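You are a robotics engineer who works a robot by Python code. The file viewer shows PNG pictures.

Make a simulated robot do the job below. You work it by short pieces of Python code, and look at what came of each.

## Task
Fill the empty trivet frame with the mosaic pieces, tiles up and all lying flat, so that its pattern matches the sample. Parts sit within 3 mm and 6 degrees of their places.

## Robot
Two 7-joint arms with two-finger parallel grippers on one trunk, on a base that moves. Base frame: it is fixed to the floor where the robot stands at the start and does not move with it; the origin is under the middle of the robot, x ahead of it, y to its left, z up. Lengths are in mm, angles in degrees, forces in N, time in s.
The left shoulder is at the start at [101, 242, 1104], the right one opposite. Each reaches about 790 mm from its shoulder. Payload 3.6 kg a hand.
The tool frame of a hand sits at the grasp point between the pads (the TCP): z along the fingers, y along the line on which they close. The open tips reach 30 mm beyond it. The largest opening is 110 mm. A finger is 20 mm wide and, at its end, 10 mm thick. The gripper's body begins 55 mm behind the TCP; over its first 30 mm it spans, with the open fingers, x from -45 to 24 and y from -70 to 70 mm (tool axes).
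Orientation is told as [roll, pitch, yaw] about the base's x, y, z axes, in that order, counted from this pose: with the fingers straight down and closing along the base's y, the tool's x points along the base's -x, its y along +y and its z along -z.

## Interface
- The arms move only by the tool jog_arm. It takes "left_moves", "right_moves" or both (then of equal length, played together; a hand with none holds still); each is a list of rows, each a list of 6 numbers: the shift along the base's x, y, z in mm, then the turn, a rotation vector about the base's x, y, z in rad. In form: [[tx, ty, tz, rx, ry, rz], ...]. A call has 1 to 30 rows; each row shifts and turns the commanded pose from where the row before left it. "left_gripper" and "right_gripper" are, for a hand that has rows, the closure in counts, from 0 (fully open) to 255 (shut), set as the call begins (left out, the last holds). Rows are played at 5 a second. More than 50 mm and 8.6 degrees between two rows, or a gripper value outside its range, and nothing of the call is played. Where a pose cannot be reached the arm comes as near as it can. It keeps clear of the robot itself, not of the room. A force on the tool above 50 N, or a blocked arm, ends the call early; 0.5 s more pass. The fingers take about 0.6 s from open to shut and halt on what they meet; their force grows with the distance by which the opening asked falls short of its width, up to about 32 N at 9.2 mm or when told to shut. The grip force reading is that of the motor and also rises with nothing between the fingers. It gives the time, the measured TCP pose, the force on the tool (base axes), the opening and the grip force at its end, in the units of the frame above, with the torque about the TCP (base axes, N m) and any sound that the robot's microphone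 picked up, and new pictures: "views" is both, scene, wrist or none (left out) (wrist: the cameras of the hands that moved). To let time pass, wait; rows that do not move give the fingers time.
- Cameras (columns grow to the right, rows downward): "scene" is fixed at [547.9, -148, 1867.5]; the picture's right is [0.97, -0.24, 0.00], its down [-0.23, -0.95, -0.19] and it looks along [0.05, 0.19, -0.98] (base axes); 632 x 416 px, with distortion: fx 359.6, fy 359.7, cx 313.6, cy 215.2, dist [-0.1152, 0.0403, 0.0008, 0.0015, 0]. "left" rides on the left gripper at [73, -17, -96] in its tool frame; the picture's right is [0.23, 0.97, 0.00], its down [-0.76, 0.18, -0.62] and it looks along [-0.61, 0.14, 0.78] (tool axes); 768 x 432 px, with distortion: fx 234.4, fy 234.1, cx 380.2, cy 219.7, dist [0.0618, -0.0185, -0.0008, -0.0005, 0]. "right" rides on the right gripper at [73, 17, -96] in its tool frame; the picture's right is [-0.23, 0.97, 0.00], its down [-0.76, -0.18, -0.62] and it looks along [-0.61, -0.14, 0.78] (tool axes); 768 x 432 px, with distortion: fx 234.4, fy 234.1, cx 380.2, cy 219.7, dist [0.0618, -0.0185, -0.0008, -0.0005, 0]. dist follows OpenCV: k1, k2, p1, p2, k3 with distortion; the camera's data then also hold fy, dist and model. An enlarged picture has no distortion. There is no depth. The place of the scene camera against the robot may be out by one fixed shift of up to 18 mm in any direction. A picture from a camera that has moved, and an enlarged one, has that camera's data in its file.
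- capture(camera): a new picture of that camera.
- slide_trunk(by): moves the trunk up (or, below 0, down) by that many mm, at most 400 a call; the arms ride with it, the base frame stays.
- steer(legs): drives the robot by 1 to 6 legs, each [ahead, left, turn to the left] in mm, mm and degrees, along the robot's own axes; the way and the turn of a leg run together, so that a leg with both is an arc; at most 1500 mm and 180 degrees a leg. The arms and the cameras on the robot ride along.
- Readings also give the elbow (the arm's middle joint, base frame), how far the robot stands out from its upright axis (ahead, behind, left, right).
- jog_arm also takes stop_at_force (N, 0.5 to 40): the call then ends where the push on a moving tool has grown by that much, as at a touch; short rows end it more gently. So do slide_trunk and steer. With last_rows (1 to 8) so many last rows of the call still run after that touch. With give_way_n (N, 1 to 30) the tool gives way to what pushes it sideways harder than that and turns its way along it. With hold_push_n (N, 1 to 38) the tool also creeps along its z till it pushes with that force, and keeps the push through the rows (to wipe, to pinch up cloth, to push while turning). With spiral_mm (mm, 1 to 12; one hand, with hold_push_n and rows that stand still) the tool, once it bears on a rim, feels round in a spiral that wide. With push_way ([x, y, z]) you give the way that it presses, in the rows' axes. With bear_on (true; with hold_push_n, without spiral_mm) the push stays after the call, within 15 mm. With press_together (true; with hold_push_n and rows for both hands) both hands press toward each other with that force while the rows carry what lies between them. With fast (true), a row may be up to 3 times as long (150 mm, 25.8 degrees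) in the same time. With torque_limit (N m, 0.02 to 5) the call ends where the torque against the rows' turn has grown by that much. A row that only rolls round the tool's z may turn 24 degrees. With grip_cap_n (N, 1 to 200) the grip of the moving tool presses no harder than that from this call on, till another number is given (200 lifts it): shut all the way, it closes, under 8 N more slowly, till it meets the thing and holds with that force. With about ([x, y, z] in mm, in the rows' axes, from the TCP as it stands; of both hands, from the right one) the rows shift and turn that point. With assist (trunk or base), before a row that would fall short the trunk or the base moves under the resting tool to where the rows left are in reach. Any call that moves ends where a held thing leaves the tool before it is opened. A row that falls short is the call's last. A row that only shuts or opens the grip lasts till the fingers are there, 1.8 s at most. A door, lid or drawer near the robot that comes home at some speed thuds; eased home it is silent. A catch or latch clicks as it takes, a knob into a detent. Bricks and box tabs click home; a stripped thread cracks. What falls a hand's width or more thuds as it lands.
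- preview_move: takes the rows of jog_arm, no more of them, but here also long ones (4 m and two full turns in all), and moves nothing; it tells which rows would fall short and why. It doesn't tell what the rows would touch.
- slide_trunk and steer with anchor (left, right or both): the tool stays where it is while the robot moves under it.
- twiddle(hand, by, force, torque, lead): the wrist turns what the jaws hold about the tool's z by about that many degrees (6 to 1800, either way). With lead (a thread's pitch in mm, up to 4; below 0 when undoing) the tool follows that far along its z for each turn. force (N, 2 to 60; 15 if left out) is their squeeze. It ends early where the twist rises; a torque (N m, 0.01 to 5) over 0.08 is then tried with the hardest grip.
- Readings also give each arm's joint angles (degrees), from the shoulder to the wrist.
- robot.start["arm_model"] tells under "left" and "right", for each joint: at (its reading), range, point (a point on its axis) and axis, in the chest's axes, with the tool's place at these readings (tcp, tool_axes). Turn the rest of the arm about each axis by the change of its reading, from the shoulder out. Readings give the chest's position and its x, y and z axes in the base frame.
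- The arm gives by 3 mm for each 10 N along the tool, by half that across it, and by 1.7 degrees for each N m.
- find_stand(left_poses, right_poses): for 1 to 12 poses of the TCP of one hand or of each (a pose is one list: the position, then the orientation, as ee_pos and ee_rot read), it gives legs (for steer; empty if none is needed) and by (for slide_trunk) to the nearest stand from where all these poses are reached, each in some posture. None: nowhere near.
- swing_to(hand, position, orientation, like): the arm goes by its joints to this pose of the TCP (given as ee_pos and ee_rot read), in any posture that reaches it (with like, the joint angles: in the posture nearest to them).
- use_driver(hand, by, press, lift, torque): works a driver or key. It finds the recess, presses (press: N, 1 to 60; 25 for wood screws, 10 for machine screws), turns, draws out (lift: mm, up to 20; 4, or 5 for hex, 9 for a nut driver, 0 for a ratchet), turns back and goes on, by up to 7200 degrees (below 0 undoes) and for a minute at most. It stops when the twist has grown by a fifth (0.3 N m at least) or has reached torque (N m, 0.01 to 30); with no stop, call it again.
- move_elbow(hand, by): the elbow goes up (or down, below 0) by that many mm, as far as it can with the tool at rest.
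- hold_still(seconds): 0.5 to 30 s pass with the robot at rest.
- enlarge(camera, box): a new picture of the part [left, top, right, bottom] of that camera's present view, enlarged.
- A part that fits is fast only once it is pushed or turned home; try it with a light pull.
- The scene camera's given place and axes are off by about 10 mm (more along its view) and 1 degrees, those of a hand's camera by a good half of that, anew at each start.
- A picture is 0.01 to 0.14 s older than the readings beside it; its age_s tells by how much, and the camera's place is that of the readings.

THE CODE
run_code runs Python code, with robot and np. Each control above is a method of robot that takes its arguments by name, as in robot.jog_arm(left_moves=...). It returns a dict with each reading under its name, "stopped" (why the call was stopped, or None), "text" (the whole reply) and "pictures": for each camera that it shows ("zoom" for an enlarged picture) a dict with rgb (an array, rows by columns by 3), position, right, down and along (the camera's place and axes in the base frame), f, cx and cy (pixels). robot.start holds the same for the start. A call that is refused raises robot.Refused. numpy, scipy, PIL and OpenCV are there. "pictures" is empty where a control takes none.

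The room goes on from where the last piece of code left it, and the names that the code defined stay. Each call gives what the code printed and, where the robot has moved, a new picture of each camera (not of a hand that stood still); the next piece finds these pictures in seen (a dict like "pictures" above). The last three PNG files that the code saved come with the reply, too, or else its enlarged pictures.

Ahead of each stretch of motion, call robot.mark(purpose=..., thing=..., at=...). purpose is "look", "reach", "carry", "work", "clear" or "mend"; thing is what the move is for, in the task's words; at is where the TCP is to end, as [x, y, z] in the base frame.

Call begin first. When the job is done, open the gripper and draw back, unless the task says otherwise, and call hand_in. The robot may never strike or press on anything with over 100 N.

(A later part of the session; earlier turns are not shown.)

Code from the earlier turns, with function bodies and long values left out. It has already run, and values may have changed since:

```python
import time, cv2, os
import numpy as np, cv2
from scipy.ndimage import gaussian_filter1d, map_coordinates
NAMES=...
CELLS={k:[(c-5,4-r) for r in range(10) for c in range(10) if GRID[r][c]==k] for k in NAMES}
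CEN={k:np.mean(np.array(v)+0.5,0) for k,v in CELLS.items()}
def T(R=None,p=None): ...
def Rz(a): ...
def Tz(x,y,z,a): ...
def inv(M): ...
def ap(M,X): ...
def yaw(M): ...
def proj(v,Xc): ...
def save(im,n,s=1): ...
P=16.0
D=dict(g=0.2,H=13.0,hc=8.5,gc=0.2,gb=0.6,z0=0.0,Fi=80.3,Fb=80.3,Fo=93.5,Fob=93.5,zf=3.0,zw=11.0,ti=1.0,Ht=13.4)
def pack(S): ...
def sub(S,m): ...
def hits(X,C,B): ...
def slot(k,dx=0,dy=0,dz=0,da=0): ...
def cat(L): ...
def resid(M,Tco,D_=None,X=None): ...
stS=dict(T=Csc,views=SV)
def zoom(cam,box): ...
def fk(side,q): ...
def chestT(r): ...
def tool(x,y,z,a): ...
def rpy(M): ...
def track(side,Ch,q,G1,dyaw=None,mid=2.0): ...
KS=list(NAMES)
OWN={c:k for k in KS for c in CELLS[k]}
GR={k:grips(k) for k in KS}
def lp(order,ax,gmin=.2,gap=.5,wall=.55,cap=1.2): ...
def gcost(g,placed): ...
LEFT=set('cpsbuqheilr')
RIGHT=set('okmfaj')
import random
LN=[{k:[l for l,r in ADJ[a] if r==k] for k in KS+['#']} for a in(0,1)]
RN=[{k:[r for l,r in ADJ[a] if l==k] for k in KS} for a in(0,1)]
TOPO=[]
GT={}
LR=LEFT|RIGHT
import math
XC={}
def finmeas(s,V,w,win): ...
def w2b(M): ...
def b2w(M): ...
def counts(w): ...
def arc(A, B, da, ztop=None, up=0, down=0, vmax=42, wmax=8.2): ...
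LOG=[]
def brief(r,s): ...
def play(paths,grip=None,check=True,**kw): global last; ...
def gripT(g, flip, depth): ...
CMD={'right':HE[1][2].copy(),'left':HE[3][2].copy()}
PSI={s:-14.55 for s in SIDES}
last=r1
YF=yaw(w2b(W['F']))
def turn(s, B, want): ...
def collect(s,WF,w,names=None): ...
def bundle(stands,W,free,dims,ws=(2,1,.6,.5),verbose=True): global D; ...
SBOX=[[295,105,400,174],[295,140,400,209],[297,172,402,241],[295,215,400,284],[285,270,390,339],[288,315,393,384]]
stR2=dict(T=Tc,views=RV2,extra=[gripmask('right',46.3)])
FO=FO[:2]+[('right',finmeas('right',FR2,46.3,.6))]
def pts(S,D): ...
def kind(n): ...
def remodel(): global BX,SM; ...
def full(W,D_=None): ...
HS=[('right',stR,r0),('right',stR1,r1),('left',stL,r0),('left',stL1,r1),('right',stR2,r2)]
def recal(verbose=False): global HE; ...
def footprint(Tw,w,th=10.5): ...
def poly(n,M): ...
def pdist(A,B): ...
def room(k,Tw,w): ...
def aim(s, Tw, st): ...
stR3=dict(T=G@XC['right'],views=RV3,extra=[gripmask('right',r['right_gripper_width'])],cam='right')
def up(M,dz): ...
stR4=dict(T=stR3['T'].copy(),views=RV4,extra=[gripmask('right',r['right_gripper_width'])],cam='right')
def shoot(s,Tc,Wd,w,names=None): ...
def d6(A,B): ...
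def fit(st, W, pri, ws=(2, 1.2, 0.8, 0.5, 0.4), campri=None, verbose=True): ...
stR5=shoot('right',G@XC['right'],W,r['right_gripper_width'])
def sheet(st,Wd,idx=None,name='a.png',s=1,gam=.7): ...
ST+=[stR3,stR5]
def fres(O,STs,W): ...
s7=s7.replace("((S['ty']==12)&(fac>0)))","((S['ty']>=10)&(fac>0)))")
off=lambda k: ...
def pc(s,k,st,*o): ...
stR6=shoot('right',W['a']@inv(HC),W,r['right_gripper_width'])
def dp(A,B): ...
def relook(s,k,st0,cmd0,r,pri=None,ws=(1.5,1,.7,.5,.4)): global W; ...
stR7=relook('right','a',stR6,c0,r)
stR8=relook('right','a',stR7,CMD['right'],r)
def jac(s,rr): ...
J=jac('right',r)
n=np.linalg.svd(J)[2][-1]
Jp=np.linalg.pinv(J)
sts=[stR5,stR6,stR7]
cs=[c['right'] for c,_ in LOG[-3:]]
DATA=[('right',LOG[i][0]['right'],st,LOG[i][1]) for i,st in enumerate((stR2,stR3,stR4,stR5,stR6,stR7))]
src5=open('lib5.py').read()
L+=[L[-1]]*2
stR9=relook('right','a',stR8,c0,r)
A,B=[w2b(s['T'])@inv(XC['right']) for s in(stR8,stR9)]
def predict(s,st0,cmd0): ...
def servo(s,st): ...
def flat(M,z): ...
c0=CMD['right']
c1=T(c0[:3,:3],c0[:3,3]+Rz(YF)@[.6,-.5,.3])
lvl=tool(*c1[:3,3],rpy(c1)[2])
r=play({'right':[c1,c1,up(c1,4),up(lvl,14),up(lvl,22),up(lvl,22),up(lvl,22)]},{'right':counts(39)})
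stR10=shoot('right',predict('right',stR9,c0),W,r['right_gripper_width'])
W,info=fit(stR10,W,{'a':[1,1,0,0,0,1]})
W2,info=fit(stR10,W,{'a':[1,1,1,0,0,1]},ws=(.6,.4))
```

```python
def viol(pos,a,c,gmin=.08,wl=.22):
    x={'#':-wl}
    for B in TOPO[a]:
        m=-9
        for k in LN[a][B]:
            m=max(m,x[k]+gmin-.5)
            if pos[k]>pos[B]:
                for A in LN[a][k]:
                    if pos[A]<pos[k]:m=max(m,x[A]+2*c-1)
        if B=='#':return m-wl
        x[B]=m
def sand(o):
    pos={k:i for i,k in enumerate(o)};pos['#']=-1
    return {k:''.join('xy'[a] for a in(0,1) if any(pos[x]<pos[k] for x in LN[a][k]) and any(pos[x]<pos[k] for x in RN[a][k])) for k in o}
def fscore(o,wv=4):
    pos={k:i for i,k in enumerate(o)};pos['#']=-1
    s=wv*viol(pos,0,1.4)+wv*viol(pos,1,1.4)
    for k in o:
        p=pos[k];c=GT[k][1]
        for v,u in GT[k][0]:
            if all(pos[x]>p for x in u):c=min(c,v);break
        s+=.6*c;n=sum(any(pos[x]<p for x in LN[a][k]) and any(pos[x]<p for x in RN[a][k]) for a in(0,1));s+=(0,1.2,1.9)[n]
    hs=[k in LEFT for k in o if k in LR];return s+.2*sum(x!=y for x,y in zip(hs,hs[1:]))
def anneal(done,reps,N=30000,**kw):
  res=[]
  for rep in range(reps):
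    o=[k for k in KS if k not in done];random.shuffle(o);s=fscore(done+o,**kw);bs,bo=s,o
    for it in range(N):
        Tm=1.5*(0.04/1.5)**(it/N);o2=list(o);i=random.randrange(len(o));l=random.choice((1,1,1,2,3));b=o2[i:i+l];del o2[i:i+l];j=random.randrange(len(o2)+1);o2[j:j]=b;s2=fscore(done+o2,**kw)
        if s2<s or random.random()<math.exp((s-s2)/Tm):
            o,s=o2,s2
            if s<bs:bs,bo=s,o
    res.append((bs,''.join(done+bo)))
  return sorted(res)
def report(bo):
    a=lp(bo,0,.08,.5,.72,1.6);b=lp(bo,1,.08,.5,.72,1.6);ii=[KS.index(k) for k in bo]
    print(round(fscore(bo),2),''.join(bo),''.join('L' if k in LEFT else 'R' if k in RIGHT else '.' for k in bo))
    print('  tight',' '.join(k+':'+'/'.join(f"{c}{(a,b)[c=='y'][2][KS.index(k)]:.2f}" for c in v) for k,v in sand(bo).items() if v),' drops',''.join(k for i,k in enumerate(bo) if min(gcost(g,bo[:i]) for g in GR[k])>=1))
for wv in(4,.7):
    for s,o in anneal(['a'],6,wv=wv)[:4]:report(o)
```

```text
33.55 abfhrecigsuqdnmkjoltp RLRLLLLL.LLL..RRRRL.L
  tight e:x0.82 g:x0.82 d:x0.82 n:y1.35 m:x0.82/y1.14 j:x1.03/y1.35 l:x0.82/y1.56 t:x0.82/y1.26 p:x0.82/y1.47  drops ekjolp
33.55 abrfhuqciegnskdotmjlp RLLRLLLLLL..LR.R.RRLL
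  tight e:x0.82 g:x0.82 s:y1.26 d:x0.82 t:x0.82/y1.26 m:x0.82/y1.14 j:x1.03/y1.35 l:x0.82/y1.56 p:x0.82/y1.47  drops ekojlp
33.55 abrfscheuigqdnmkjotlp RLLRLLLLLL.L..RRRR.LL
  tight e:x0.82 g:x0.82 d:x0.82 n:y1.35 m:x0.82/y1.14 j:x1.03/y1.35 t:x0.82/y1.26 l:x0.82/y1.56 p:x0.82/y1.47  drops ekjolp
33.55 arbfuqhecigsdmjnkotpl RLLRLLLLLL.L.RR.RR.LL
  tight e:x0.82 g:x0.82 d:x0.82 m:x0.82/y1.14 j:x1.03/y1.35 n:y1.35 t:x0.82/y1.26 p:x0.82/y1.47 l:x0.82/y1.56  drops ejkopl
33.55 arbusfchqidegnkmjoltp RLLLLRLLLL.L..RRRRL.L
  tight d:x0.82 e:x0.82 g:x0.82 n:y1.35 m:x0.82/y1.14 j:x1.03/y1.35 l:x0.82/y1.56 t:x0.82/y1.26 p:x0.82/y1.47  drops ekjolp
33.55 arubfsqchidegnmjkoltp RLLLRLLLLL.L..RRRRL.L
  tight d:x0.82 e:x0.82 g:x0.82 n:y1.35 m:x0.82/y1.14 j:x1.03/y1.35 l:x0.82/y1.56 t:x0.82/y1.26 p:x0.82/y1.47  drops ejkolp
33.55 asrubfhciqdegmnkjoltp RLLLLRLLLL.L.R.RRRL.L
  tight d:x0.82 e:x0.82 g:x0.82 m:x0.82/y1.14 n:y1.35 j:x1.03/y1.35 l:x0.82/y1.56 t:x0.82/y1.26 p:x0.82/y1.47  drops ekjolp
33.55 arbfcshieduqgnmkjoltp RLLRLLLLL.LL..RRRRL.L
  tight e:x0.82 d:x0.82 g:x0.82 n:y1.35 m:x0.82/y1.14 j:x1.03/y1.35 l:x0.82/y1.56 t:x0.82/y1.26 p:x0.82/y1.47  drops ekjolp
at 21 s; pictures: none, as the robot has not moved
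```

```python
lib=r'''
SYM=dict(f=4,j=4,k=4,c=2,s=2);PLACED=['a'];PL={};CUR={};HCs={};BIAS={'right':np.array([-.8,.8,.3]),'left':np.zeros(3)}
def thing(k): return NAMES[k]+' mosaic piece'
def yawlim(s,p):
    Ch=chestT(last);q0={'left':[94,25,-91,109,114,-107,118],'right':[107,0,-106,90,-112,89,-117]}[s]
    q,e=track(s,Ch,q0,tool(*p[:2],850,YF-90))
    return (-90-(172+q[6]),-90+(172-q[6])) if s=='left' else (-90-(172-q[6]),-90+(172+q[6]))
def options(k,s,placed=None,n=5,filt=None):
    placed=placed or PLACED;l0=yawlim(s,w2b(W[k])[:3,3]);l1=yawlim(s,w2b(W['F']@slot(k))[:3,3]);R=[];seen_=set()
    for g in sorted(GR[k],key=lambda g:gcost(g,placed)):
        key=(g['ax'],g['w'],bool(g['under']&set(placed)))
        if key in seen_ or(filt and not filt(g)):continue
        seen_.add(key)
        for i in range(SYM.get(k,1)):
            sy=360/SYM.get(k,1)*i;Wk=W[k]@Tz(0,0,0,sy);th=yaw(inv(W['F'])@Wk);rm=None
            for ps in((0,-180) if g['ax']==1 else(90,-90,-270)):
                for pk in(ps+th,ps+th-360,ps+th+360):
                    if l0[0]+14<pk<l0[1]-14 and l1[0]+14<ps<l1[1]-14 and abs(pk-ps)<215:
                        rm=rm or [x for x in room(k,Wk@gripT(g,ps,4),g['w']+8) if x[1]!=k][0]
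                        R.append(dict(k=k,s=s,g=g,sy=sy,ps=ps,pk=pk,rm=rm,drop=key[2],cost=gcost(g,placed)+abs(pk-ps)/400+abs(pk-PSI[s]+YF)/400+(rm[0]<2)*5))
    R.sort(key=lambda o:o['cost']);print(k,s,'limits',np.round(l0),np.round(l1))
    for i,o in enumerate(R[:n]):g=o['g'];print(' ',i,'cost %.2f ax %d c %s w %d ov %d drop %s sym %d pick %d place %d room %s'%(o['cost'],g['ax'],g['c'],g['w'],g['ov'],o['drop'],o['sy'],o['pk'],o['ps'],o['rm']))
    return R
def cmdfor(s,G):
    B=w2b(G);return tool(*(B[:3,3]-BIAS[s]),rpy(B)[2])
def guess(s): return b2w(T(CMD[s][:3,:3],CMD[s][:3,3]+BIAS[s]))@XC[s]
def note(s,st,r,cal=False):
    CUR[s]=(st,CMD[s]);DATA.append((s,CMD[s],dict(T=st['T'].copy()),r,len(LOG)-1));print('   servo',servo(s,st))
    if cal:HS.append((s,dict(T=st['T'].copy(),views=[{k:v for k,v in st['views'][0].items() if k not in('rgb','flt')}]),r))
def reach(o,hover=12,ztop=None,upfirst=0):
    k,s,g=o['k'],o['s'],o['g'];PL[k]=o;W[k]=W[k]@Tz(0,0,0,o['sy']);o['sy']=0
    B=cmdfor(s,W[k]@gripT(g,o['ps'],-hover));L=arc(CMD[s],B,turn(s,B,o['pk']),ztop=ztop or 890,up=upfirst,down=8)
    robot.mark(purpose='reach',thing=thing(k),at=(B[:3,3]-[0,0,hover+4]).round(1).tolist())
    r=play({s:L},{s:counts(g['w']+8)});return seek(k)
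def seek(k,r=None):
    global W
    o=PL[k];s=o['s'];st=shoot(s,guess(s),W,last[s+'_gripper_width'])
    W,info=fit(st,W,{k:[.5,.5,0,0,0,1]},ws=(3,2,1.2,.8,.5,.4),campri=[2,2,2,.4,.4,.4]);note(s,st,last,True)
    o['ok']=k in info and info[k]['n']>20 and info[k]['good']>.6;print('   piece seen',o['ok'],d6(gripT(o['g'],o['ps'],0),inv(W[k])@st['T']@inv(XC[s])));return st
'''
open('lib10.py','w').write(lib); exec(lib)
of=options('f','right',['a','b']);ob=options('b','left')
```

```text
f right limits [-345.   -1.] [-293.   51.]
  0 cost 0.64 ax 0 c [  0. -12.] w 32 ov 14 drop False sym 0 pick -231 place -270 room (31.0, 'S')
  1 cost 0.65 ax 0 c [  0. -12.] w 32 ov 14 drop False sym 270 pick -141 place -90 room (24.5, 'S')
  2 cost 0.84 ax 0 c [  0. -12.] w 32 ov 14 drop False sym 0 pick -51 place -90 room (31.0, 'S')
  3 cost 0.84 ax 0 c [  0. -12.] w 32 ov 14 drop False sym 90 pick -141 place -270 room (10.1, 'S')
  4 cost 0.90 ax 0 c [  0. -12.] w 32 ov 14 drop False sym 270 pick -321 place -270 room (24.5, 'S')
b left limits [-254.   90.] [-292.   52.]
  0 cost 0.79 ax 1 c [9. 4.] w 16 ov 20 drop False sym 0 pick 31 place -180 room (33.7, 'c')
  1 cost 0.92 ax 1 c [9. 4.] w 16 ov 20 drop False sym 0 pick -148 place 0 room (33.7, 'c')
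  2 cost 1.01 ax 1 c [-14.  -4.] w 32 ov 16 drop False sym 0 pick 31 place -180 room (16.7, 'u')
  3 cost 1.14 ax 1 c [-14.  -4.] w 32 ov 16 drop False sym 0 pick -148 place 0 room (16.7, 'u')
  4 cost 1.23 ax 0 c [-12. -17.] w 16 ov 13 drop False sym 0 pick -58 place -270 room (17.2, 'u')
at 21 s; pictures: none, as the robot has not moved
```

```python
sf=reach(of[1],hover=14,ztop=900)
sb=reach(ob[1],hover=16)
sheet(sb,W,[0,1,2,3],'a.png')
```

```text
t 24.8 right pos [606.9, -375.8, 865.4] rot [0.0, 0.0, -156.4] F [-0.5, -0.9, -0.8] M [-0.03, 0.02, -0.01] w 39.2 grip 0.0 q [103.8, 69.5, -99.3, 102.9, -121.5, 97.5, -34.2] chest [309.2, 105.4, 1106.7] stop None {"right joints allow a turn about the tool's z of": [210.0, -140.0]}
fit 606 med 0.025 cam sd [0.04 0.08 0.08 0.02 0.02 0.02] S:37/0.0 o:59/0.6 k:42/0.4 f:38/1.0
   servo [-1.46  0.92 -0.38 -0.01 -0.14  0.07]
   piece seen True [  0.84  -0.39 -13.32  -0.06   0.12   0.03]
t 29.6 left pos [744.9, 322.5, 866.8] rot [-0.1, 0.3, -163.3] F [-0.1, 0.0, -0.1] M [0.04, 0.01, -0.01] w 24.5 grip 0.1 q [65.2, 64.0, -53.0, 118.2, 119.4, -122.8, -58.3] chest [309.2, 105.6, 1106.7] stop None {"left joints allow a turn about the tool's z of": [130.0, -240.0]}
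fit 469 med 0.03 cam sd [0.06 0.07 0.05 0.02 0.01 0.01] c:28/1.0 b:70/1.0 u:43/1.0 q:15/0.7 h:46/1.0 e:37/0.8 i:57/0.8 l:78/0.8 r:20/0.6 d:60/0.9 j:4/0.0 F:11/1.0
   servo [ 0.43  1.21  0.11 -0.   -0.08  0.01]
   piece seen True [  0.78   0.02 -16.11  -0.02   0.08  -0.04]
at 30 s; pictures: scene, right, left, a.png
```

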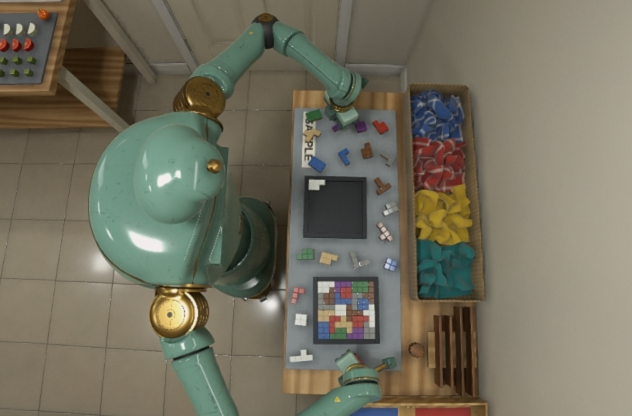

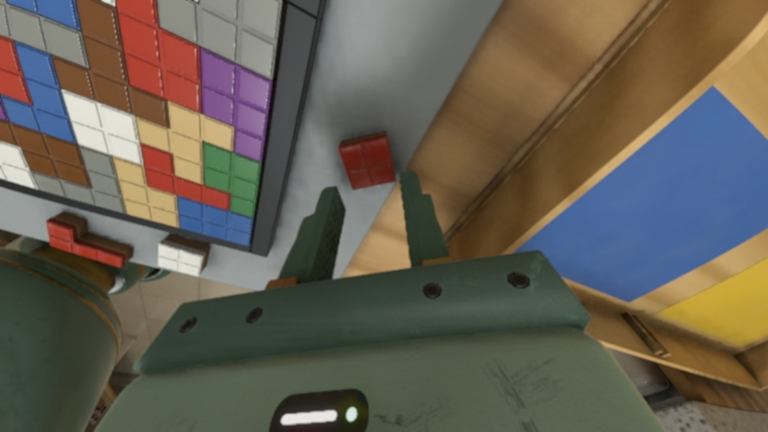

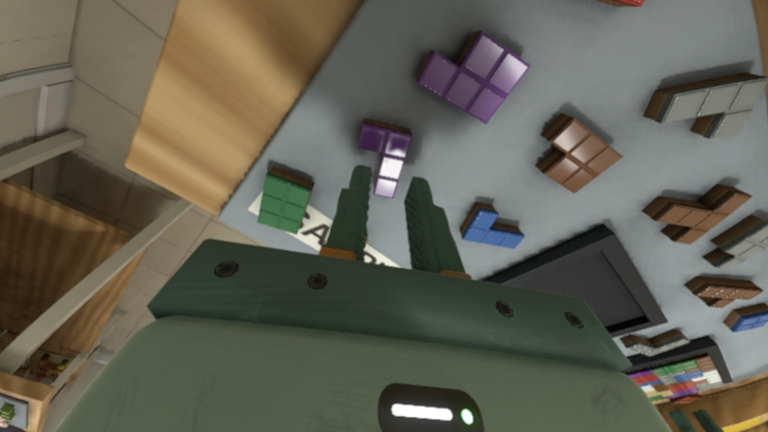

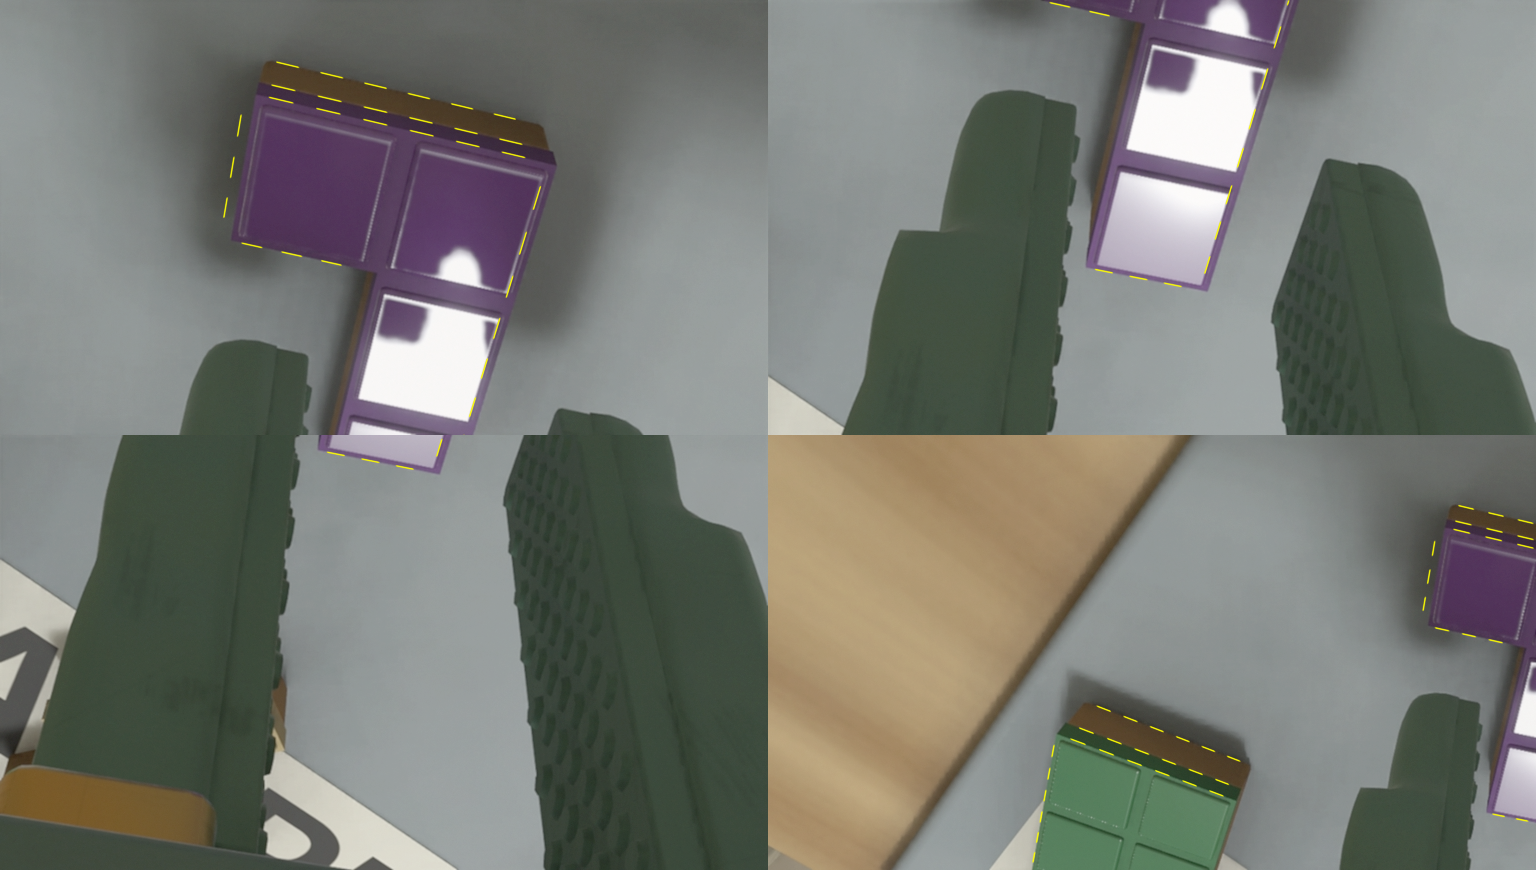

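```python
lib=r'''
def measure(v,Tco,S,w,minstr=1.2):
    X=pts(S,D);tt=(S['t'] if S['t'].shape[1]==3 else np.c_[S['t'],np.zeros(len(X))])*S['L'][:,None]/2
    Xc=ap(Tco,X);a=proj(v,ap(Tco,X-tt));b=proj(v,ap(Tco,X+tt));c=proj(v,Xc);Hh,Ww=v['rgb'].shape[:2]
    mm=Xc[:,2]/v['f'];wp=np.maximum(w/np.abs(mm),1.5)
    ok=(Xc[:,2]>20)&(np.minimum(a,b).min(1)>wp+4)&(np.maximum(a,b)[:,0]<Ww-wp-5)&(np.maximum(a,b)[:,1]<Hh-wp-5)&(np.linalg.norm(b-a,axis=1)>3)
    uv=np.zeros((len(X),2));nn=uv.copy();st=np.zeros(len(X));po=np.zeros((len(X),6));ps=po.copy()
    for i in np.where(ok)[0]:
        if 'flt' not in v:v['flt']=v['rgb'].astype(np.float32)
        t=b[i]-a[i];l=np.linalg.norm(t);n=np.array([-t[1],t[0]])/l
        o=np.arange(-np.ceil(wp[i])-3,np.ceil(wp[i])+3.01,.5);s=np.linspace(0,1,int(min(max(l,4),40)))
        G=(a[i]+s[:,None,None]*t+o[None,:,None]*n).astype(np.float32)
        pr=cv2.remap(v['flt'],G[...,0],G[...,1],cv2.INTER_LINEAR).mean(0)
        d=gaussian_filter1d(pr,1.3,axis=0,order=1,mode='nearest')*2;m=d.mean(1)
        g=np.sqrt(m**2+2.0*((d-m[:,None])**2).sum(1))
        pk=np.where((g[1:-1]>=g[:-2])&(g[1:-1]>g[2:])&(np.abs(o[1:-1])<=wp[i])&(g[1:-1]>minstr))[0]+1
        if not len(pk):ok[i]=False;continue
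        op=o[pk]+.25*(g[pk-1]-g[pk+1])/(g[pk-1]-2*g[pk]+g[pk+1]);q=g[pk]/(g[pk]+5)
        j=np.argmax(q*np.exp(-.5*(op/wp[i])**2));uv[i]=c[i]+n*op[j];nn[i]=n;st[i]=g[pk[j]]
        jj=np.argsort(-q)[:6];po[i,:len(jj)]=(op[jj]-op[j])*mm[i];ps[i,:len(jj)]=q[jj]
    R=dict(S);R.update(uv=uv,nn=nn,st=st,po=po,ps=ps,xy=(uv-[v['cx'],v['cy']])/[v['f'],v.get('fy',v['f'])],dep=Xc[:,2],f=np.full(len(X),float(v['f'])));return sub(R,ok)
def like(M,R,sig): return (M['ps']*np.exp(-.5*((R[...,None]-M['po'])/sig)**2)).max(-1).sum(-1)
def search_cam(st,W,rng=2.8,names=None):
    WF=full(W);O=[(n,M) for n,M in collect(st,WF,rng+.5,names) if n!='S'];M=cat([M for _,M in O]);X=np.concatenate([ap(WF[n],pts(M_,D)) for n,M_ in O])
    keep=np.argsort(np.linalg.norm(X-ap(st['T'],[0,-15,150]),axis=1))[:260];M=sub(M,keep);X=X[keep];Ti=inv(st['T'])
    r0=resid(M,Ti,X=X);J=np.array([resid(M,Ti,X=X-e)-r0 for e in np.eye(3)]);a=np.arange(-rng,rng+.01,.28)
    G=np.stack(np.meshgrid(a,a,a),-1).reshape(-1,3);sc=np.concatenate([like(M,r0+g@J,.2) for g in np.array_split(G,20)])
    st['T']=T(None,G[np.argmax(sc)])@st['T']
def search_piece(st,W,n,rng=1.6,ang=2.):
    O=collect(st,full(W),rng+.8,[n])
    if not O or len(O[0][1]['L'])<10:return W[n]
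    M=O[0][1];X=pts(M,D);A=inv(st['T'])@W[n];r0=resid(M,A,X=X);J=np.array([resid(M,A@Tz(e[0],e[1],0,e[2]),X=X)-r0 for e in np.eye(3)*.1])/.1
    a=np.linspace(-rng,rng,2*int(rng/.15)+1);G=np.stack(np.meshgrid(a,a,np.linspace(-ang,ang,2*int(ang/.5)+1)),-1).reshape(-1,3)
    sc=np.concatenate([like(M,r0+g@J,.12) for g in np.array_split(G,20)])-1.0*((G/[rng,rng,ang])**2).sum(1);g=G[np.argmax(sc)];return W[n]@Tz(g[0],g[1],0,g[2])
def locate(st,W,pri,find=(),rng=2.8,campri=(2,2,2,.5,.5,.5)):
    W=dict(W);sk=set(st.get('skip',()))|{'S'};st['skip']=sk
    search_cam(st,W,rng);st['skip']=sk|set(find);fit(st,W,{},ws=(.9,.6),campri=list(campri),verbose=False);st['skip']=sk
    for n in find:W[n]=search_piece(st,W,n)
    return fit(st,W,pri,ws=(.5,.4),campri=list(campri))
def seek(k):
    global W
    o=PL[k];s=o['s'];st=shoot(s,guess(s),W,last[s+'_gripper_width'])
    W,info=locate(st,W,{k:[.5,.5,0,0,0,1]},[k]);note(s,st,last,True)
    o['ok']=k in info and info[k]['n']>20 and info[k]['good']>.6;print('   piece seen',o['ok'],d6(gripT(o['g'],o['ps'],0),inv(W[k])@st['T']@inv(XC[s])));return st
'''
open('lib11.py','w').write(lib); exec(lib)
t0=time.time();Wb=W['b'];W,info=locate(sb,W,{'b':[.5,.5,0,0,0,1]},['b']);print(d6(Wb,W['b']),time.time()-t0)
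HS[-1][1]['T']=sb['T'];DATA[-1][2]['T']=sb['T']
FO.append(('left',finmeas('left',sb['views'][1:2],24.5,.6)))
stS3=dict(T=stS['T'].copy(),views=[zoom('scene',b) for b in SBOX[1:5]],cam='scene',skip={'b','c','p','u','f','S'})
W2,info=fit(stS3,W,{'a':[1,1,0,0,0,1]},ws=(1,.7,.6));print('scene says',d6(W['F']@slot('a'),W2['a']))
for s in ST:s['skip']=set(s.get('skip',()))|{'S'}
sf['skip']={'S'};stR10['skip']={'S'};ST2=[s for s in ST if s['cam']!='scene']+[stR10,sf,sb]
W,O=bundle(ST2,W,KS+['F'],['zw','Fi','Fo','zs','H','hc','g','gb'],ws=(.6,.5,.4),verbose=2);recal(True);print(off('a'))
print(d6(gripT(PL['b']['g'],0,0),inv(W['b'])@sb['T']@inv(XC['left'])))
sheet(sb,W,[0,1],'a.png');save(zoom('scene',[297,172,402,241])['rgb'][:200,:300],'b.png',4)
```

```text
fit 469 med 0.03 cam sd [0.06 0.07 0.05 0.02 0.01 0.01] c:28/1.0 b:70/1.0 u:43/1.0 q:15/0.7 h:46/1.0 e:37/0.9 i:57/0.8 l:78/0.8 r:20/0.6 d:60/0.9 j:4/0.0 F:11/1.0
[ 0.   -0.01 -0.    0.    0.    0.  ] 1.9127166271209717
fit 1081 med 0.09 cam sd [1.42 1.01 0.26 0.05 0.08 0.02] s:36/0.8 h:56/0.6 e:58/0.7 i:42/0.8 l:90/0.8 r:43/0.7 d:96/0.7 t:15/1.0 n:21/1.0 g:18/0.8 j:12/0.4 o:15/1.0 k:12/1.0 a:82/0.7 F:144/0.6
scene says [-0.43  0.84  0.    0.    0.   -0.13]
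0.6 7853 0.048 {'zw': 13.55, 'Fi': 80.89, 'Fo': 94.01, 'zs': 4.97, 'H': 13.07, 'hc': 9.05, 'g': 0.26, 'gb': 0.42}
0.5 7844 0.047 {'zw': 13.55, 'Fi': 80.89, 'Fo': 94.01, 'zs': 4.96, 'H': 13.07, 'hc': 9.05, 'g': 0.26, 'gb': 0.42}
0.4 7844 0.046 {'zw': 13.54, 'Fi': 80.89, 'Fo': 94.01, 'zs': 4.96, 'H': 13.07, 'hc': 9.05, 'g': 0.26, 'gb': 0.42}
left [ 73.85 -20.09 -99.54] [ 0.69 -0.66  0.46]
right [  77.19   23.78 -100.42] [ 0.03  0.17 -0.26]
WB [-3.85  7.09  8.31  0.13] scale 1.0023 {'a': np.float64(9.756953770565055), 'tp': np.float64(-0.04269666795135748), 'dl': np.float64(0.6975624953146301)} 
sd [0.13 0.15 0.25 0.08 0.08 0.08 0.1  0.13 0.25 0.05 0.06 0.07 0.24 0.24 0.34 0.04 0.07 0.08 0.13 0.08]
right [-0.48 -0.07  0.09  0.04  0.03 -0.03]
right [ 0.08 -0.26 -0.58  0.02  0.01 -0.05]
left [-0.18 -0.84  0.03  0.01  0.02 -0.04]
left [-0.74 -0.27  0.05  0.06  0.06 -0.02]
right [ 0.5   0.24 -0.1  -0.11  0.06  0.11]
right [ 0.38  0.13 -0.36 -0.03  0.03 -0.07]
right [ 0.16 -0.34  0.68 -0.02 -0.07  0.01]
right [-0.35  0.61 -0.17 -0.01 -0.03 -0.01]
left [ 0.58  0.88  0.4  -0.09  0.06 -0.  ]
right 40 0.034
left 31 0.101
right 13 0.22
right 13 0.02
left 15 0.125
[-0.47  0.71  0.    0.    0.   -0.1 ]
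[  0.7    0.08 -16.16  -0.01   0.14  -0.09]
at 30 s; pictures: a.png, b.png
```

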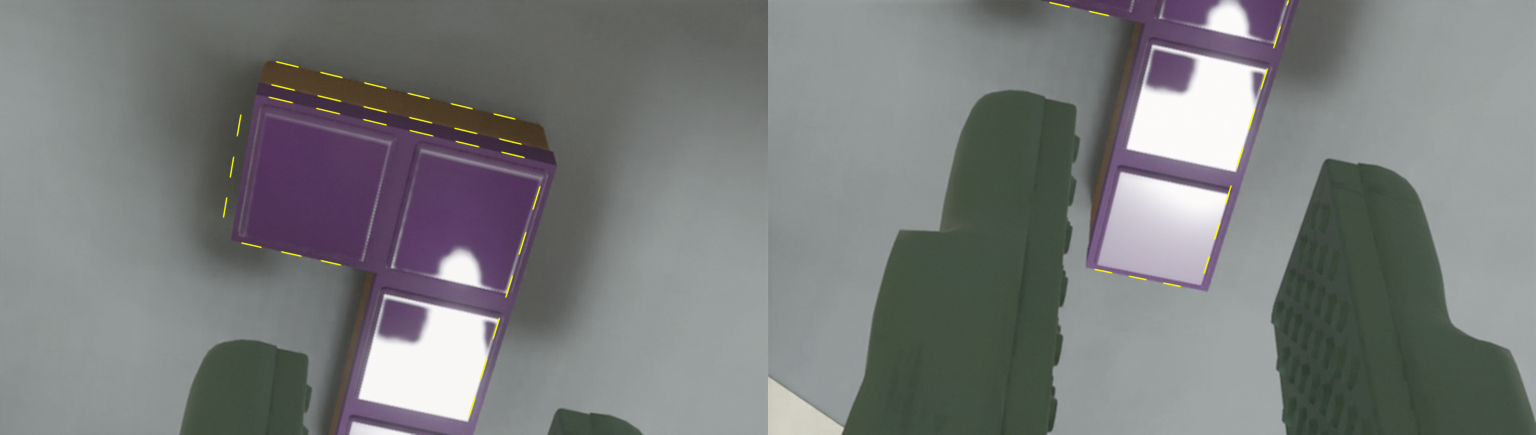

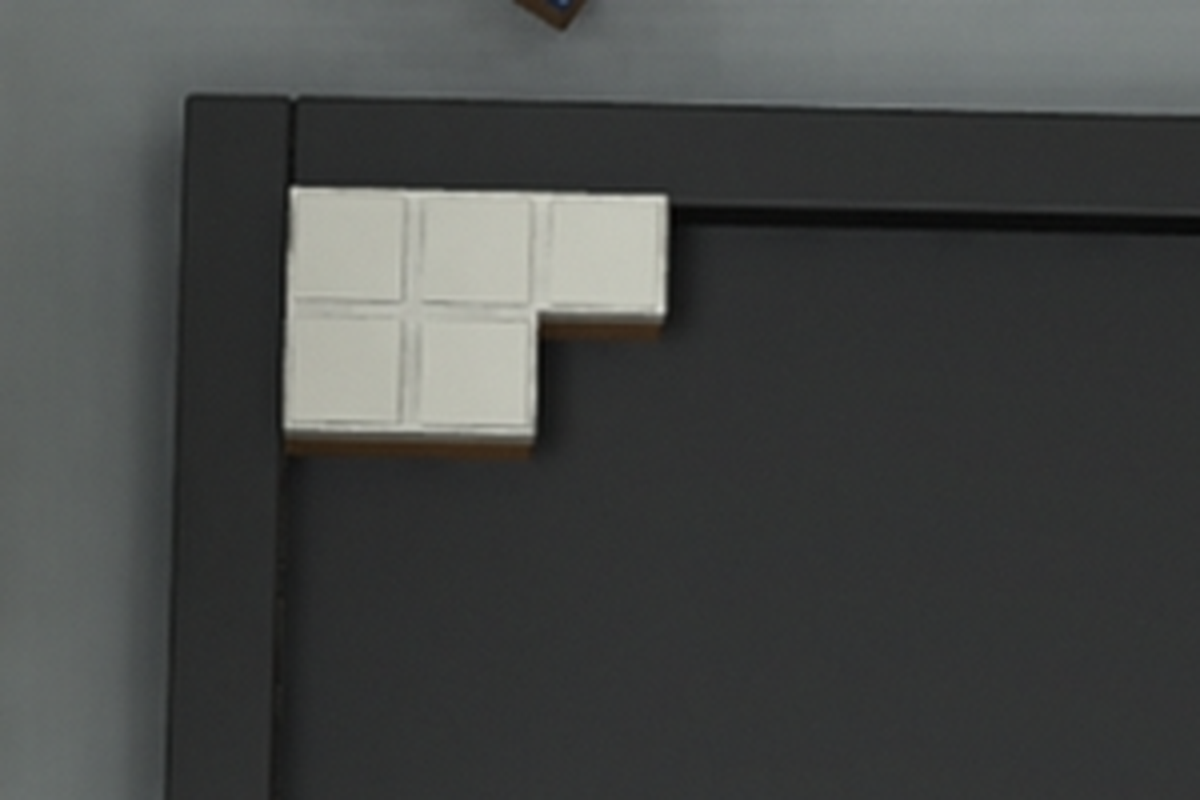

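```python
lib=r'''
D.update(ti=1.2,Ht=13.4)
def samples_tiles(k):
    S=[]
    for c in CELLS[k]:
        m=(np.array(c)+.5-CEN[k])*P
        for a in(0,90,180,270):
            R=Rz(a)[:2,:2];n=R@[1,0];t=R@[0,1]
            for s in(-3,3):S.append((m-8*n+s*t,n,t,5.5,'ti','Ht',3))
    return pack(S)
SMT={k:samples_tiles(k) for k in KS}
def tiles(st,WF,n,w):
    S=SMT[kind(n)];Y=ap(WF[n],pts(S,D));ok=np.ones(len(Y),bool)
    for f in st.get('extra',()):ok&=~f(ap(inv(st['T']),Y))
    for m in WF:
        if m!=n and WF[m][2,3]>WF[n][2,3]+.5:Mi=inv(WF[m]);ok&=~hits(ap(Mi,Y),ap(Mi,st['T'][:3,3]),BX[kind(m)])
    return cat([measure(v,inv(st['T'])@WF[n],sub(S,ok),w) for v in st['views']])
def like(M,R,sig): return (M['ps']**.5*np.exp(-.5*((R[...,None]-M['po'])/sig)**2)).max(-1).sum(-1)
def search_piece(st,W,n,rng=1.6,ang=2.):
    WF=full(W);O=collect(st,WF,rng+.8,[n])
    if not O or len(O[0][1]['L'])<10:return W[n]
    a=np.linspace(-rng,rng,2*int(rng/.15)+1);G=np.stack(np.meshgrid(a,a,np.linspace(-ang,ang,2*int(ang/.5)+1)),-1).reshape(-1,3);sc=-1.0*((G/[rng,rng,ang])**2).sum(1)
    for M,sig,wt in((O[0][1],.13,1),(tiles(st,WF,n,rng+.8),.22,.8)):
        if not len(M['L']):continue
        X=pts(M,D);A=inv(st['T'])@W[n];r0=resid(M,A,X=X);J=np.array([resid(M,A@Tz(e[0],e[1],0,e[2]),X=X)-r0 for e in np.eye(3)*.1])/.1
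        sc=sc+wt*np.concatenate([like(M,r0+g@J,sig) for g in np.array_split(G,20)])
    g=G[np.argmax(sc)];return W[n]@Tz(g[0],g[1],0,g[2])
'''
open('lib12.py','w').write(lib); exec(lib)
s7=s7.replace(",.11,.2)",",.085,.2)");exec(s7)
Wb=W['b'];W,info=locate(sb,W,{'b':[.5,.5,0,0,0,1]},['b']);print(d6(Wb,W['b']))
W,O=bundle(ST2,W,KS+['F'],[],ws=(.5,.4));HS[-1][1]['T']=sb['T'];HS[-2][1]['T']=sf['T'];recal()
sheet(sb,W,[0,1],'a.png')
print(d6(gripT(PL['b']['g'],0,0),inv(W['b'])@sb['T']@inv(XC['left'])))
```

```text
fit 517 med 0.024 cam sd [0.06 0.07 0.05 0.02 0.01 0.01] c:29/1.0 b:116/1.0 u:43/1.0 q:15/0.7 h:46/1.0 e:37/1.0 i:57/0.9 l:78/0.9 r:21/0.9 d:60/0.9 j:4/0.0 F:11/1.0
[-0.    1.16 -0.   -0.    0.    0.06]
0.4 8044 0.046 {}
[  0.71  -1.04 -16.17   0.01   0.12  -0.05]
at 30 s; pictures: a.png
```

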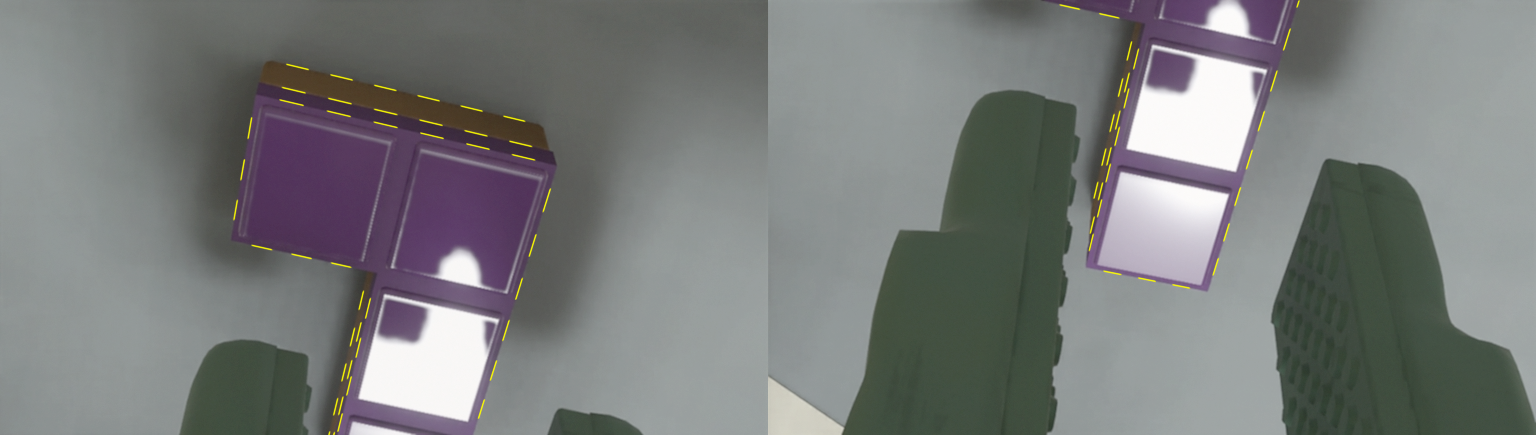

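```python
lib=r'''
def level(B): return tool(*B[:3,3],rpy(B)[2])
def aim(s,Tw):
    st,c0=CUR[s];A=w2b(st['T']@inv(XC[s]));B=w2b(Tw);return T(B[:3,:3]@A[:3,:3].T@c0[:3,:3],c0[:3,3]+B[:3,3]-A[:3,3])
def grasp(k,depth=3.9,still=2,cap=12):
    global W
    o=PL[k];s=o['s'];assert o['ok'];G=gripT(o['g'],o['ps'],depth);B=level(aim(s,W[k]@G));dz=CMD[s][2,3]-B[2,3]
    robot.mark(purpose='reach',thing=thing(k),at=B[:3,3].round(1).tolist())
    r=play({s:[up(B,dz*.6),up(B,dz*.2),B]+[B]*still})
    st=shoot(s,predict(s,*CUR[s]),W,r[s+'_gripper_width']);W,info=locate(st,W,{k:[.3,.3,0,0,0,.5]},[k],rng=2);note(s,st,r,True)
    e=d6(G,inv(W[k])@st['T']@inv(XC[s]));print('   grasp error',e)
    assert info[k]['n']>20 and info[k]['good']>.6 and np.abs(e[:3]).max()<1.6,'not at the piece'
    r=play({s:[up(B,e[2] if abs(e[2])>.45 else 0)]*(2 if abs(e[2])>.45 else 1)},{s:255},grip_cap_n=cap)
    assert abs(r[s+'_gripper_width']-o['g']['w']+1.2)<1.5,'width'
    st=shoot(s,predict(s,*CUR[s]),W,r[s+'_gripper_width']);W[k]=flat(st['T']@inv(XC[s])@inv(G@T(None,[e[0],0,0])),800)
    W,info=locate(st,W,{k:[.5,.5,0,0,0,.5]},[k],rng=2);note(s,st,r);HCs[s]=inv(st['T'])@W[k];o['ref']=st['views'][:3]
    e=d6(gripT(o['g'],o['ps'],0),inv(XC[s]@HCs[s]));o['depth']=e[2];o['held']=e;print('   held',e,info[k]['sd']);return st
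def placepri(loose=()): return {**{n:[.08,.08,0,0,0,.15] for n in PLACED},**{n:[1,1,0,0,0,1.5] for n in loose}}
def lookheld(k,first=False,loose=(),free=False,rng=2.2):
    global W
    s=PL[k]['s'];Tc=guess(s) if first else predict(s,*CUR[s]);W[k]=Tc@HCs[s];st=shoot(s,Tc,W,last[s+'_gripper_width']);st['skip']={k}
    W,info=locate(st,W,placepri(loose),list(loose),rng=2.8 if first else rng);W[k]=st['T']@HCs[s];note(s,st,last,first)
    s2=dict(st,skip=set(full(W))-{k});W2,i2=fit(s2,W,{k:[.4,.4,.05,.05,.05,.5]},ws=(.6,.4),campri=[1e-3]*6,verbose=False)
    print('  ',k,'at',off(k),'slip',d6(W[k],W2[k]),i2[k]['n'],round(i2[k]['good'],2));st['slip']=W2[k]
    for n in loose:print('     ',n,off(n))
    return st
def carry(k,dx,dy,dz=17,still=2,ztop=888):
    o=PL[k];s=o['s'];G=W['F']@slot(k,dx,dy,dz)@inv(XC[s]@HCs[s]);B=cmdfor(s,G)
    L=arc(CMD[s],B,turn(s,B,o['ps']),ztop=ztop,up=20,down=8);L+=[B]*still
    robot.mark(purpose='carry',thing=thing(k),at=(B[:3,3]-[0,0,dz]).round(1).tolist())
    if len(L)>30:play({s:L[:-8]});L=L[-8:]
    play({s:L});return lookheld(k,True)
def pcmd(k,dx,dy,dz,da=None):
    s=PL[k]['s'];c0=CUR[s][1];e=off(k);a=0 if da is None else da-e[5];R=Rz(a);p=w2b(W[k])[:3,3]-w2b(CUR[s][0]['T']@inv(XC[s]))[:3,3]
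    return T(R@c0[:3,:3],c0[:3,3]+Rz(YF)@(np.array([dx,dy,dz])-e[:3])+p-R@p)
def gaps(k,Mk=None):
    # least gap to placed neighbours and walls on each side (W,E,S,N)
    Fi=inv(W['F']);Mk=Fi@(W[k] if Mk is None else Mk);out={}
    for nm,d in(('W',(-1,0)),('E',(1,0)),('S',(0,-1)),('N',(0,1))):
        d=np.array(d);t=d[::-1]
        for c in CELLS[k]:
            n=OWN.get(tuple(np.array(c)+d),'#')
            if n==k or(n!='#' and n not in PLACED):continue
            for sg in(-1,1):
                p=(np.array(c)+.5+d*.5+t*.48*sg)*P;a=ap(Mk,[*(p-CEN[k]*P-d*.25),0])[:2]@d
                b=80.47 if n=='#' else ap(Fi@W[n],[*(p-CEN[n]*P+d*.25),0])[:2]@d
                out[nm+n]=min(out.get(nm+n,99),round(float(b-a),2))
    return out
'''
open('lib13.py','w').write(lib); exec(lib)
BIAS['left']=np.array([.3,1.,.1]);BIAS['right']=np.array([-1.1,.9,0])
st=grasp('b');sheet(st,W,[0,1],'a.png')
st=carry('b',1.6,-1.3);print(gaps('b'));sheet(st,W,[0,1,2,5],'b.png')
```

```text
t 30.6 left pos [744.4, 321.5, 848.8] rot [0.0, 0.1, -163.3] F [0.4, -0.4, 0.3] M [0.02, 0.0, 0.03] w 24.5 grip 0.0 q [60.4, 62.8, -50.6, 117.5, 115.4, -121.5, -59.9] chest [309.3, 105.5, 1106.5] stop None {'left_mean force': [0.35, 0.0, -0.51], 'right_mean force': [0.31, 0.63, 0.18], "left joints allow a turn about the tool's z of": [130.0, -240.0]}
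fit 417 med 0.022 cam sd [0.06 0.07 0.04 0.03 0.01 0.01] c:21/1.0 b:107/1.0 u:43/1.0 q:20/0.7 h:37/1.0 e:33/1.0 i:47/0.8 l:62/0.8 r:12/0.9 d:27/1.0 F:8/0.8
   servo [ 0.51  1.5   0.61  0.03 -0.07  0.13]
   grasp error [ 0.44 -0.4  -0.44  0.01  0.07 -0.12]
t 32.1 left pos [743.9, 321.4, 848.9] rot [-0.1, 0.0, -163.3] F [-0.4, 0.0, 1.3] M [0.05, -0.02, 0.0] w 14.8 grip 9.6 q [60.5, 62.8, -50.8, 117.5, 115.6, -121.6, -59.7] chest [309.4, 105.5, 1106.5] stop None {'left_mean force': [0.07, 0.19, 0.29], 'right_mean force': [-0.35, -0.03, 0.08], "left joints allow a turn about the tool's z of": [130.0, -240.0]}
fit 376 med 0.019 cam sd [0.06 0.07 0.04 0.03 0.02 0.01] c:24/1.0 b:60/1.0 u:42/1.0 q:19/0.7 h:43/1.0 e:34/1.0 i:45/0.8 l:62/0.7 r:12/1.0 d:27/1.0 F:8/0.8
   servo [0.01 1.42 0.88 0.08 0.05 0.13]
   held [ 0.46 -0.12  3.18  0.1  -0.03  0.15] [0.04 0.05 0.   0.   0.   0.14]
t 37.9 left pos [687.3, 140.0, 871.2] rot [0.0, -0.1, -14.9] F [-0.2, 0.0, 0.1] M [0.01, -0.03, -0.03] w 14.8 grip 9.8 q [95.0, 37.4, -88.7, 118.3, 117.6, -109.2, 115.7] chest [309.5, 105.3, 1106.4] stop None {'left_mean force': [0.14, 0.31, 0.09], 'right_mean force': [-0.34, 0.35, 0.12], "left joints allow a turn about the tool's z of": [310.0, -60.0]}
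fit 369 med 0.026 cam sd [0.05 0.07 0.03 0.02 0.01 0.01] c:41/0.9 p:69/0.9 s:41/1.0 u:30/1.0 h:42/1.0 n:35/0.9 g:48/0.8 a:37/1.0 F:26/1.0
   servo [-1.16 -0.52  0.33  0.02 -0.02  0.11]
   b at [ 0.58 -3.07 17.22  0.12  0.01  0.11] slip [ 0.03  0.02  0.01 -0.    0.    0.03] 60 1.0
{'Wa': 1.53, 'N#': 3.74}
at 38 s; pictures: scene, left, a.png, b.png
```

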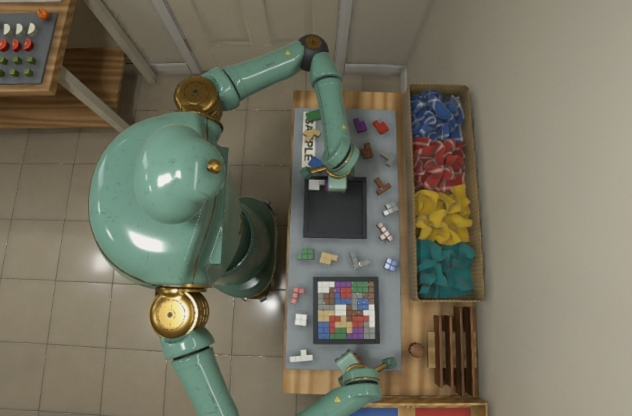

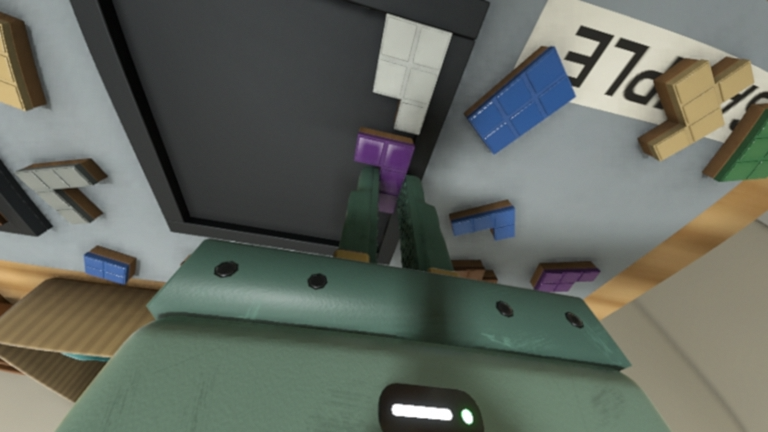

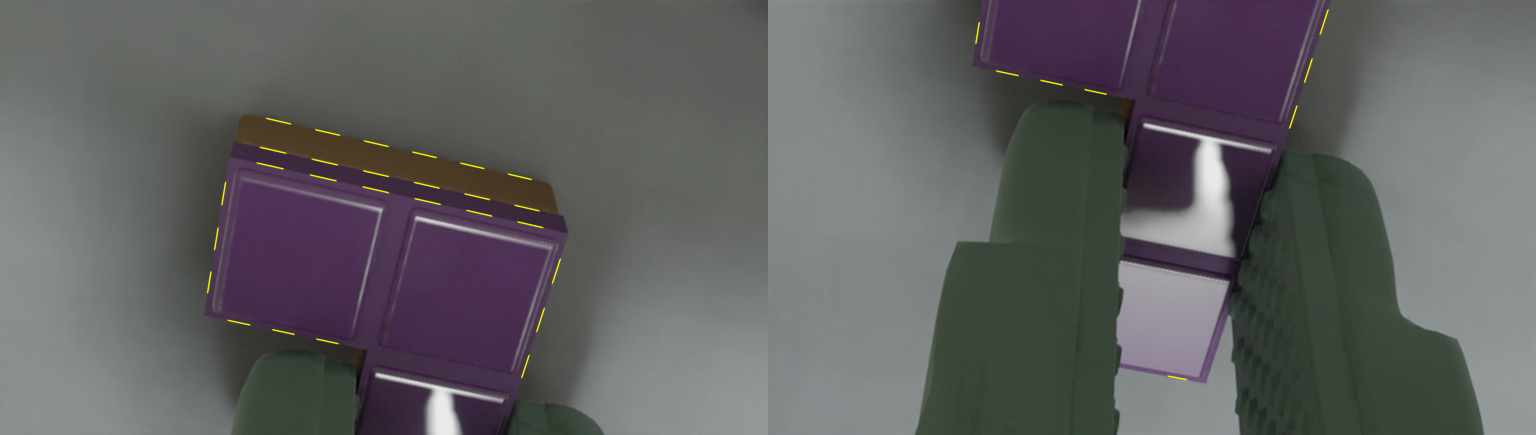

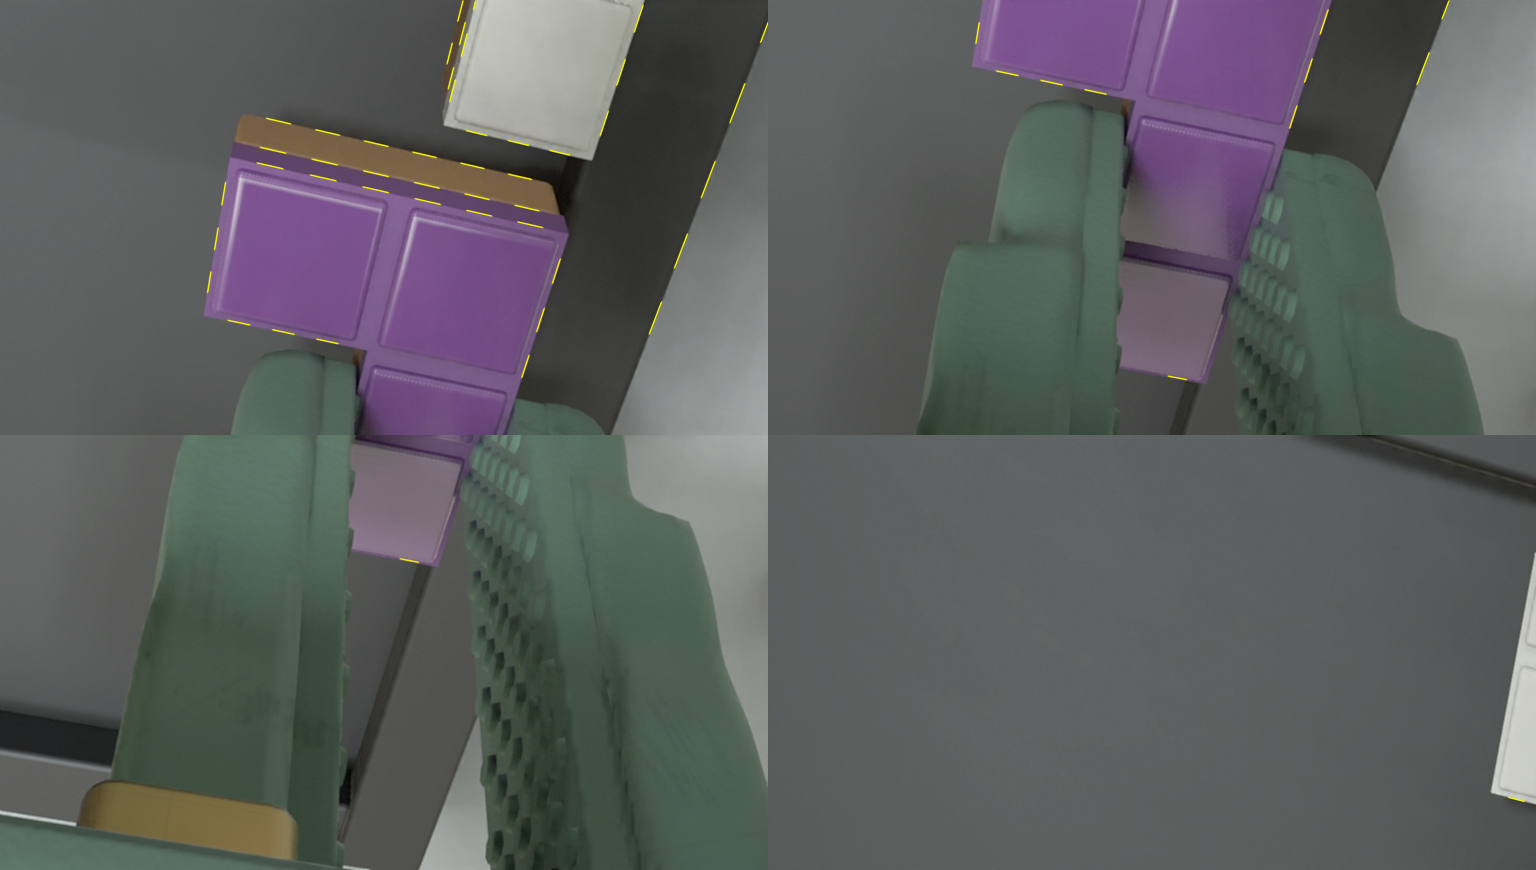

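```python
def lower(k,pts_,da=0,still=3,force=5,**kw):
    s=PL[k]['s'];L=[pcmd(k,*p,da) for p in pts_];r=play({s:L+[L[-1]]*still},**({'stop_at_force':force} if force else {}))
    if r['stopped']:print('STOPPED',r['text']);return None
    st=lookheld(k,**kw);print('   miss',off(k)[:3]-pts_[-1],gaps(k));return st
st=lower('b',[(1.3,-1.5,13),(1.3,-1.2,8.2),(1.3,-.8,3.5),(1.3,-.3,1.2)],da=None)
```

```text
t 39.5 left pos [689.9, 143.4, 856.1] rot [-0.1, -0.1, -14.8] F [0.1, -1.5, -0.3] M [-0.03, 0.0, 0.0] w 14.8 grip 9.5 q [92.8, 37.9, -89.0, 117.7, 114.7, -108.0, 114.1] chest [309.4, 105.3, 1106.4] stop None {'left_mean force': [-0.65, -0.77, 0.07], 'right_mean force': [0.0, -0.06, 0.23], "left joints allow a turn about the tool's z of": [310.0, -60.0]}
fit 293 med 0.026 cam sd [0.05 0.07 0.03 0.03 0.01 0.01] c:20/0.8 p:70/0.9 s:40/1.0 u:12/0.9 h:37/1.0 n:8/1.0 g:39/0.9 a:42/1.0 F:25/1.0
   servo [-0.07  0.35  0.84 -0.04 -0.05  0.12]
   b at [ 2.15  0.77  1.74  0.07 -0.04  0.12] slip [ 0.03  0.    0.01  0.   -0.    0.02] 54 1.0
   miss [0.85 1.07 0.54] {'Wa': 3.1, 'N#': -0.11}
at 40 s; pictures: scene, left, 274_zoom.png, 275_zoom.png, 276_zoom.png
```

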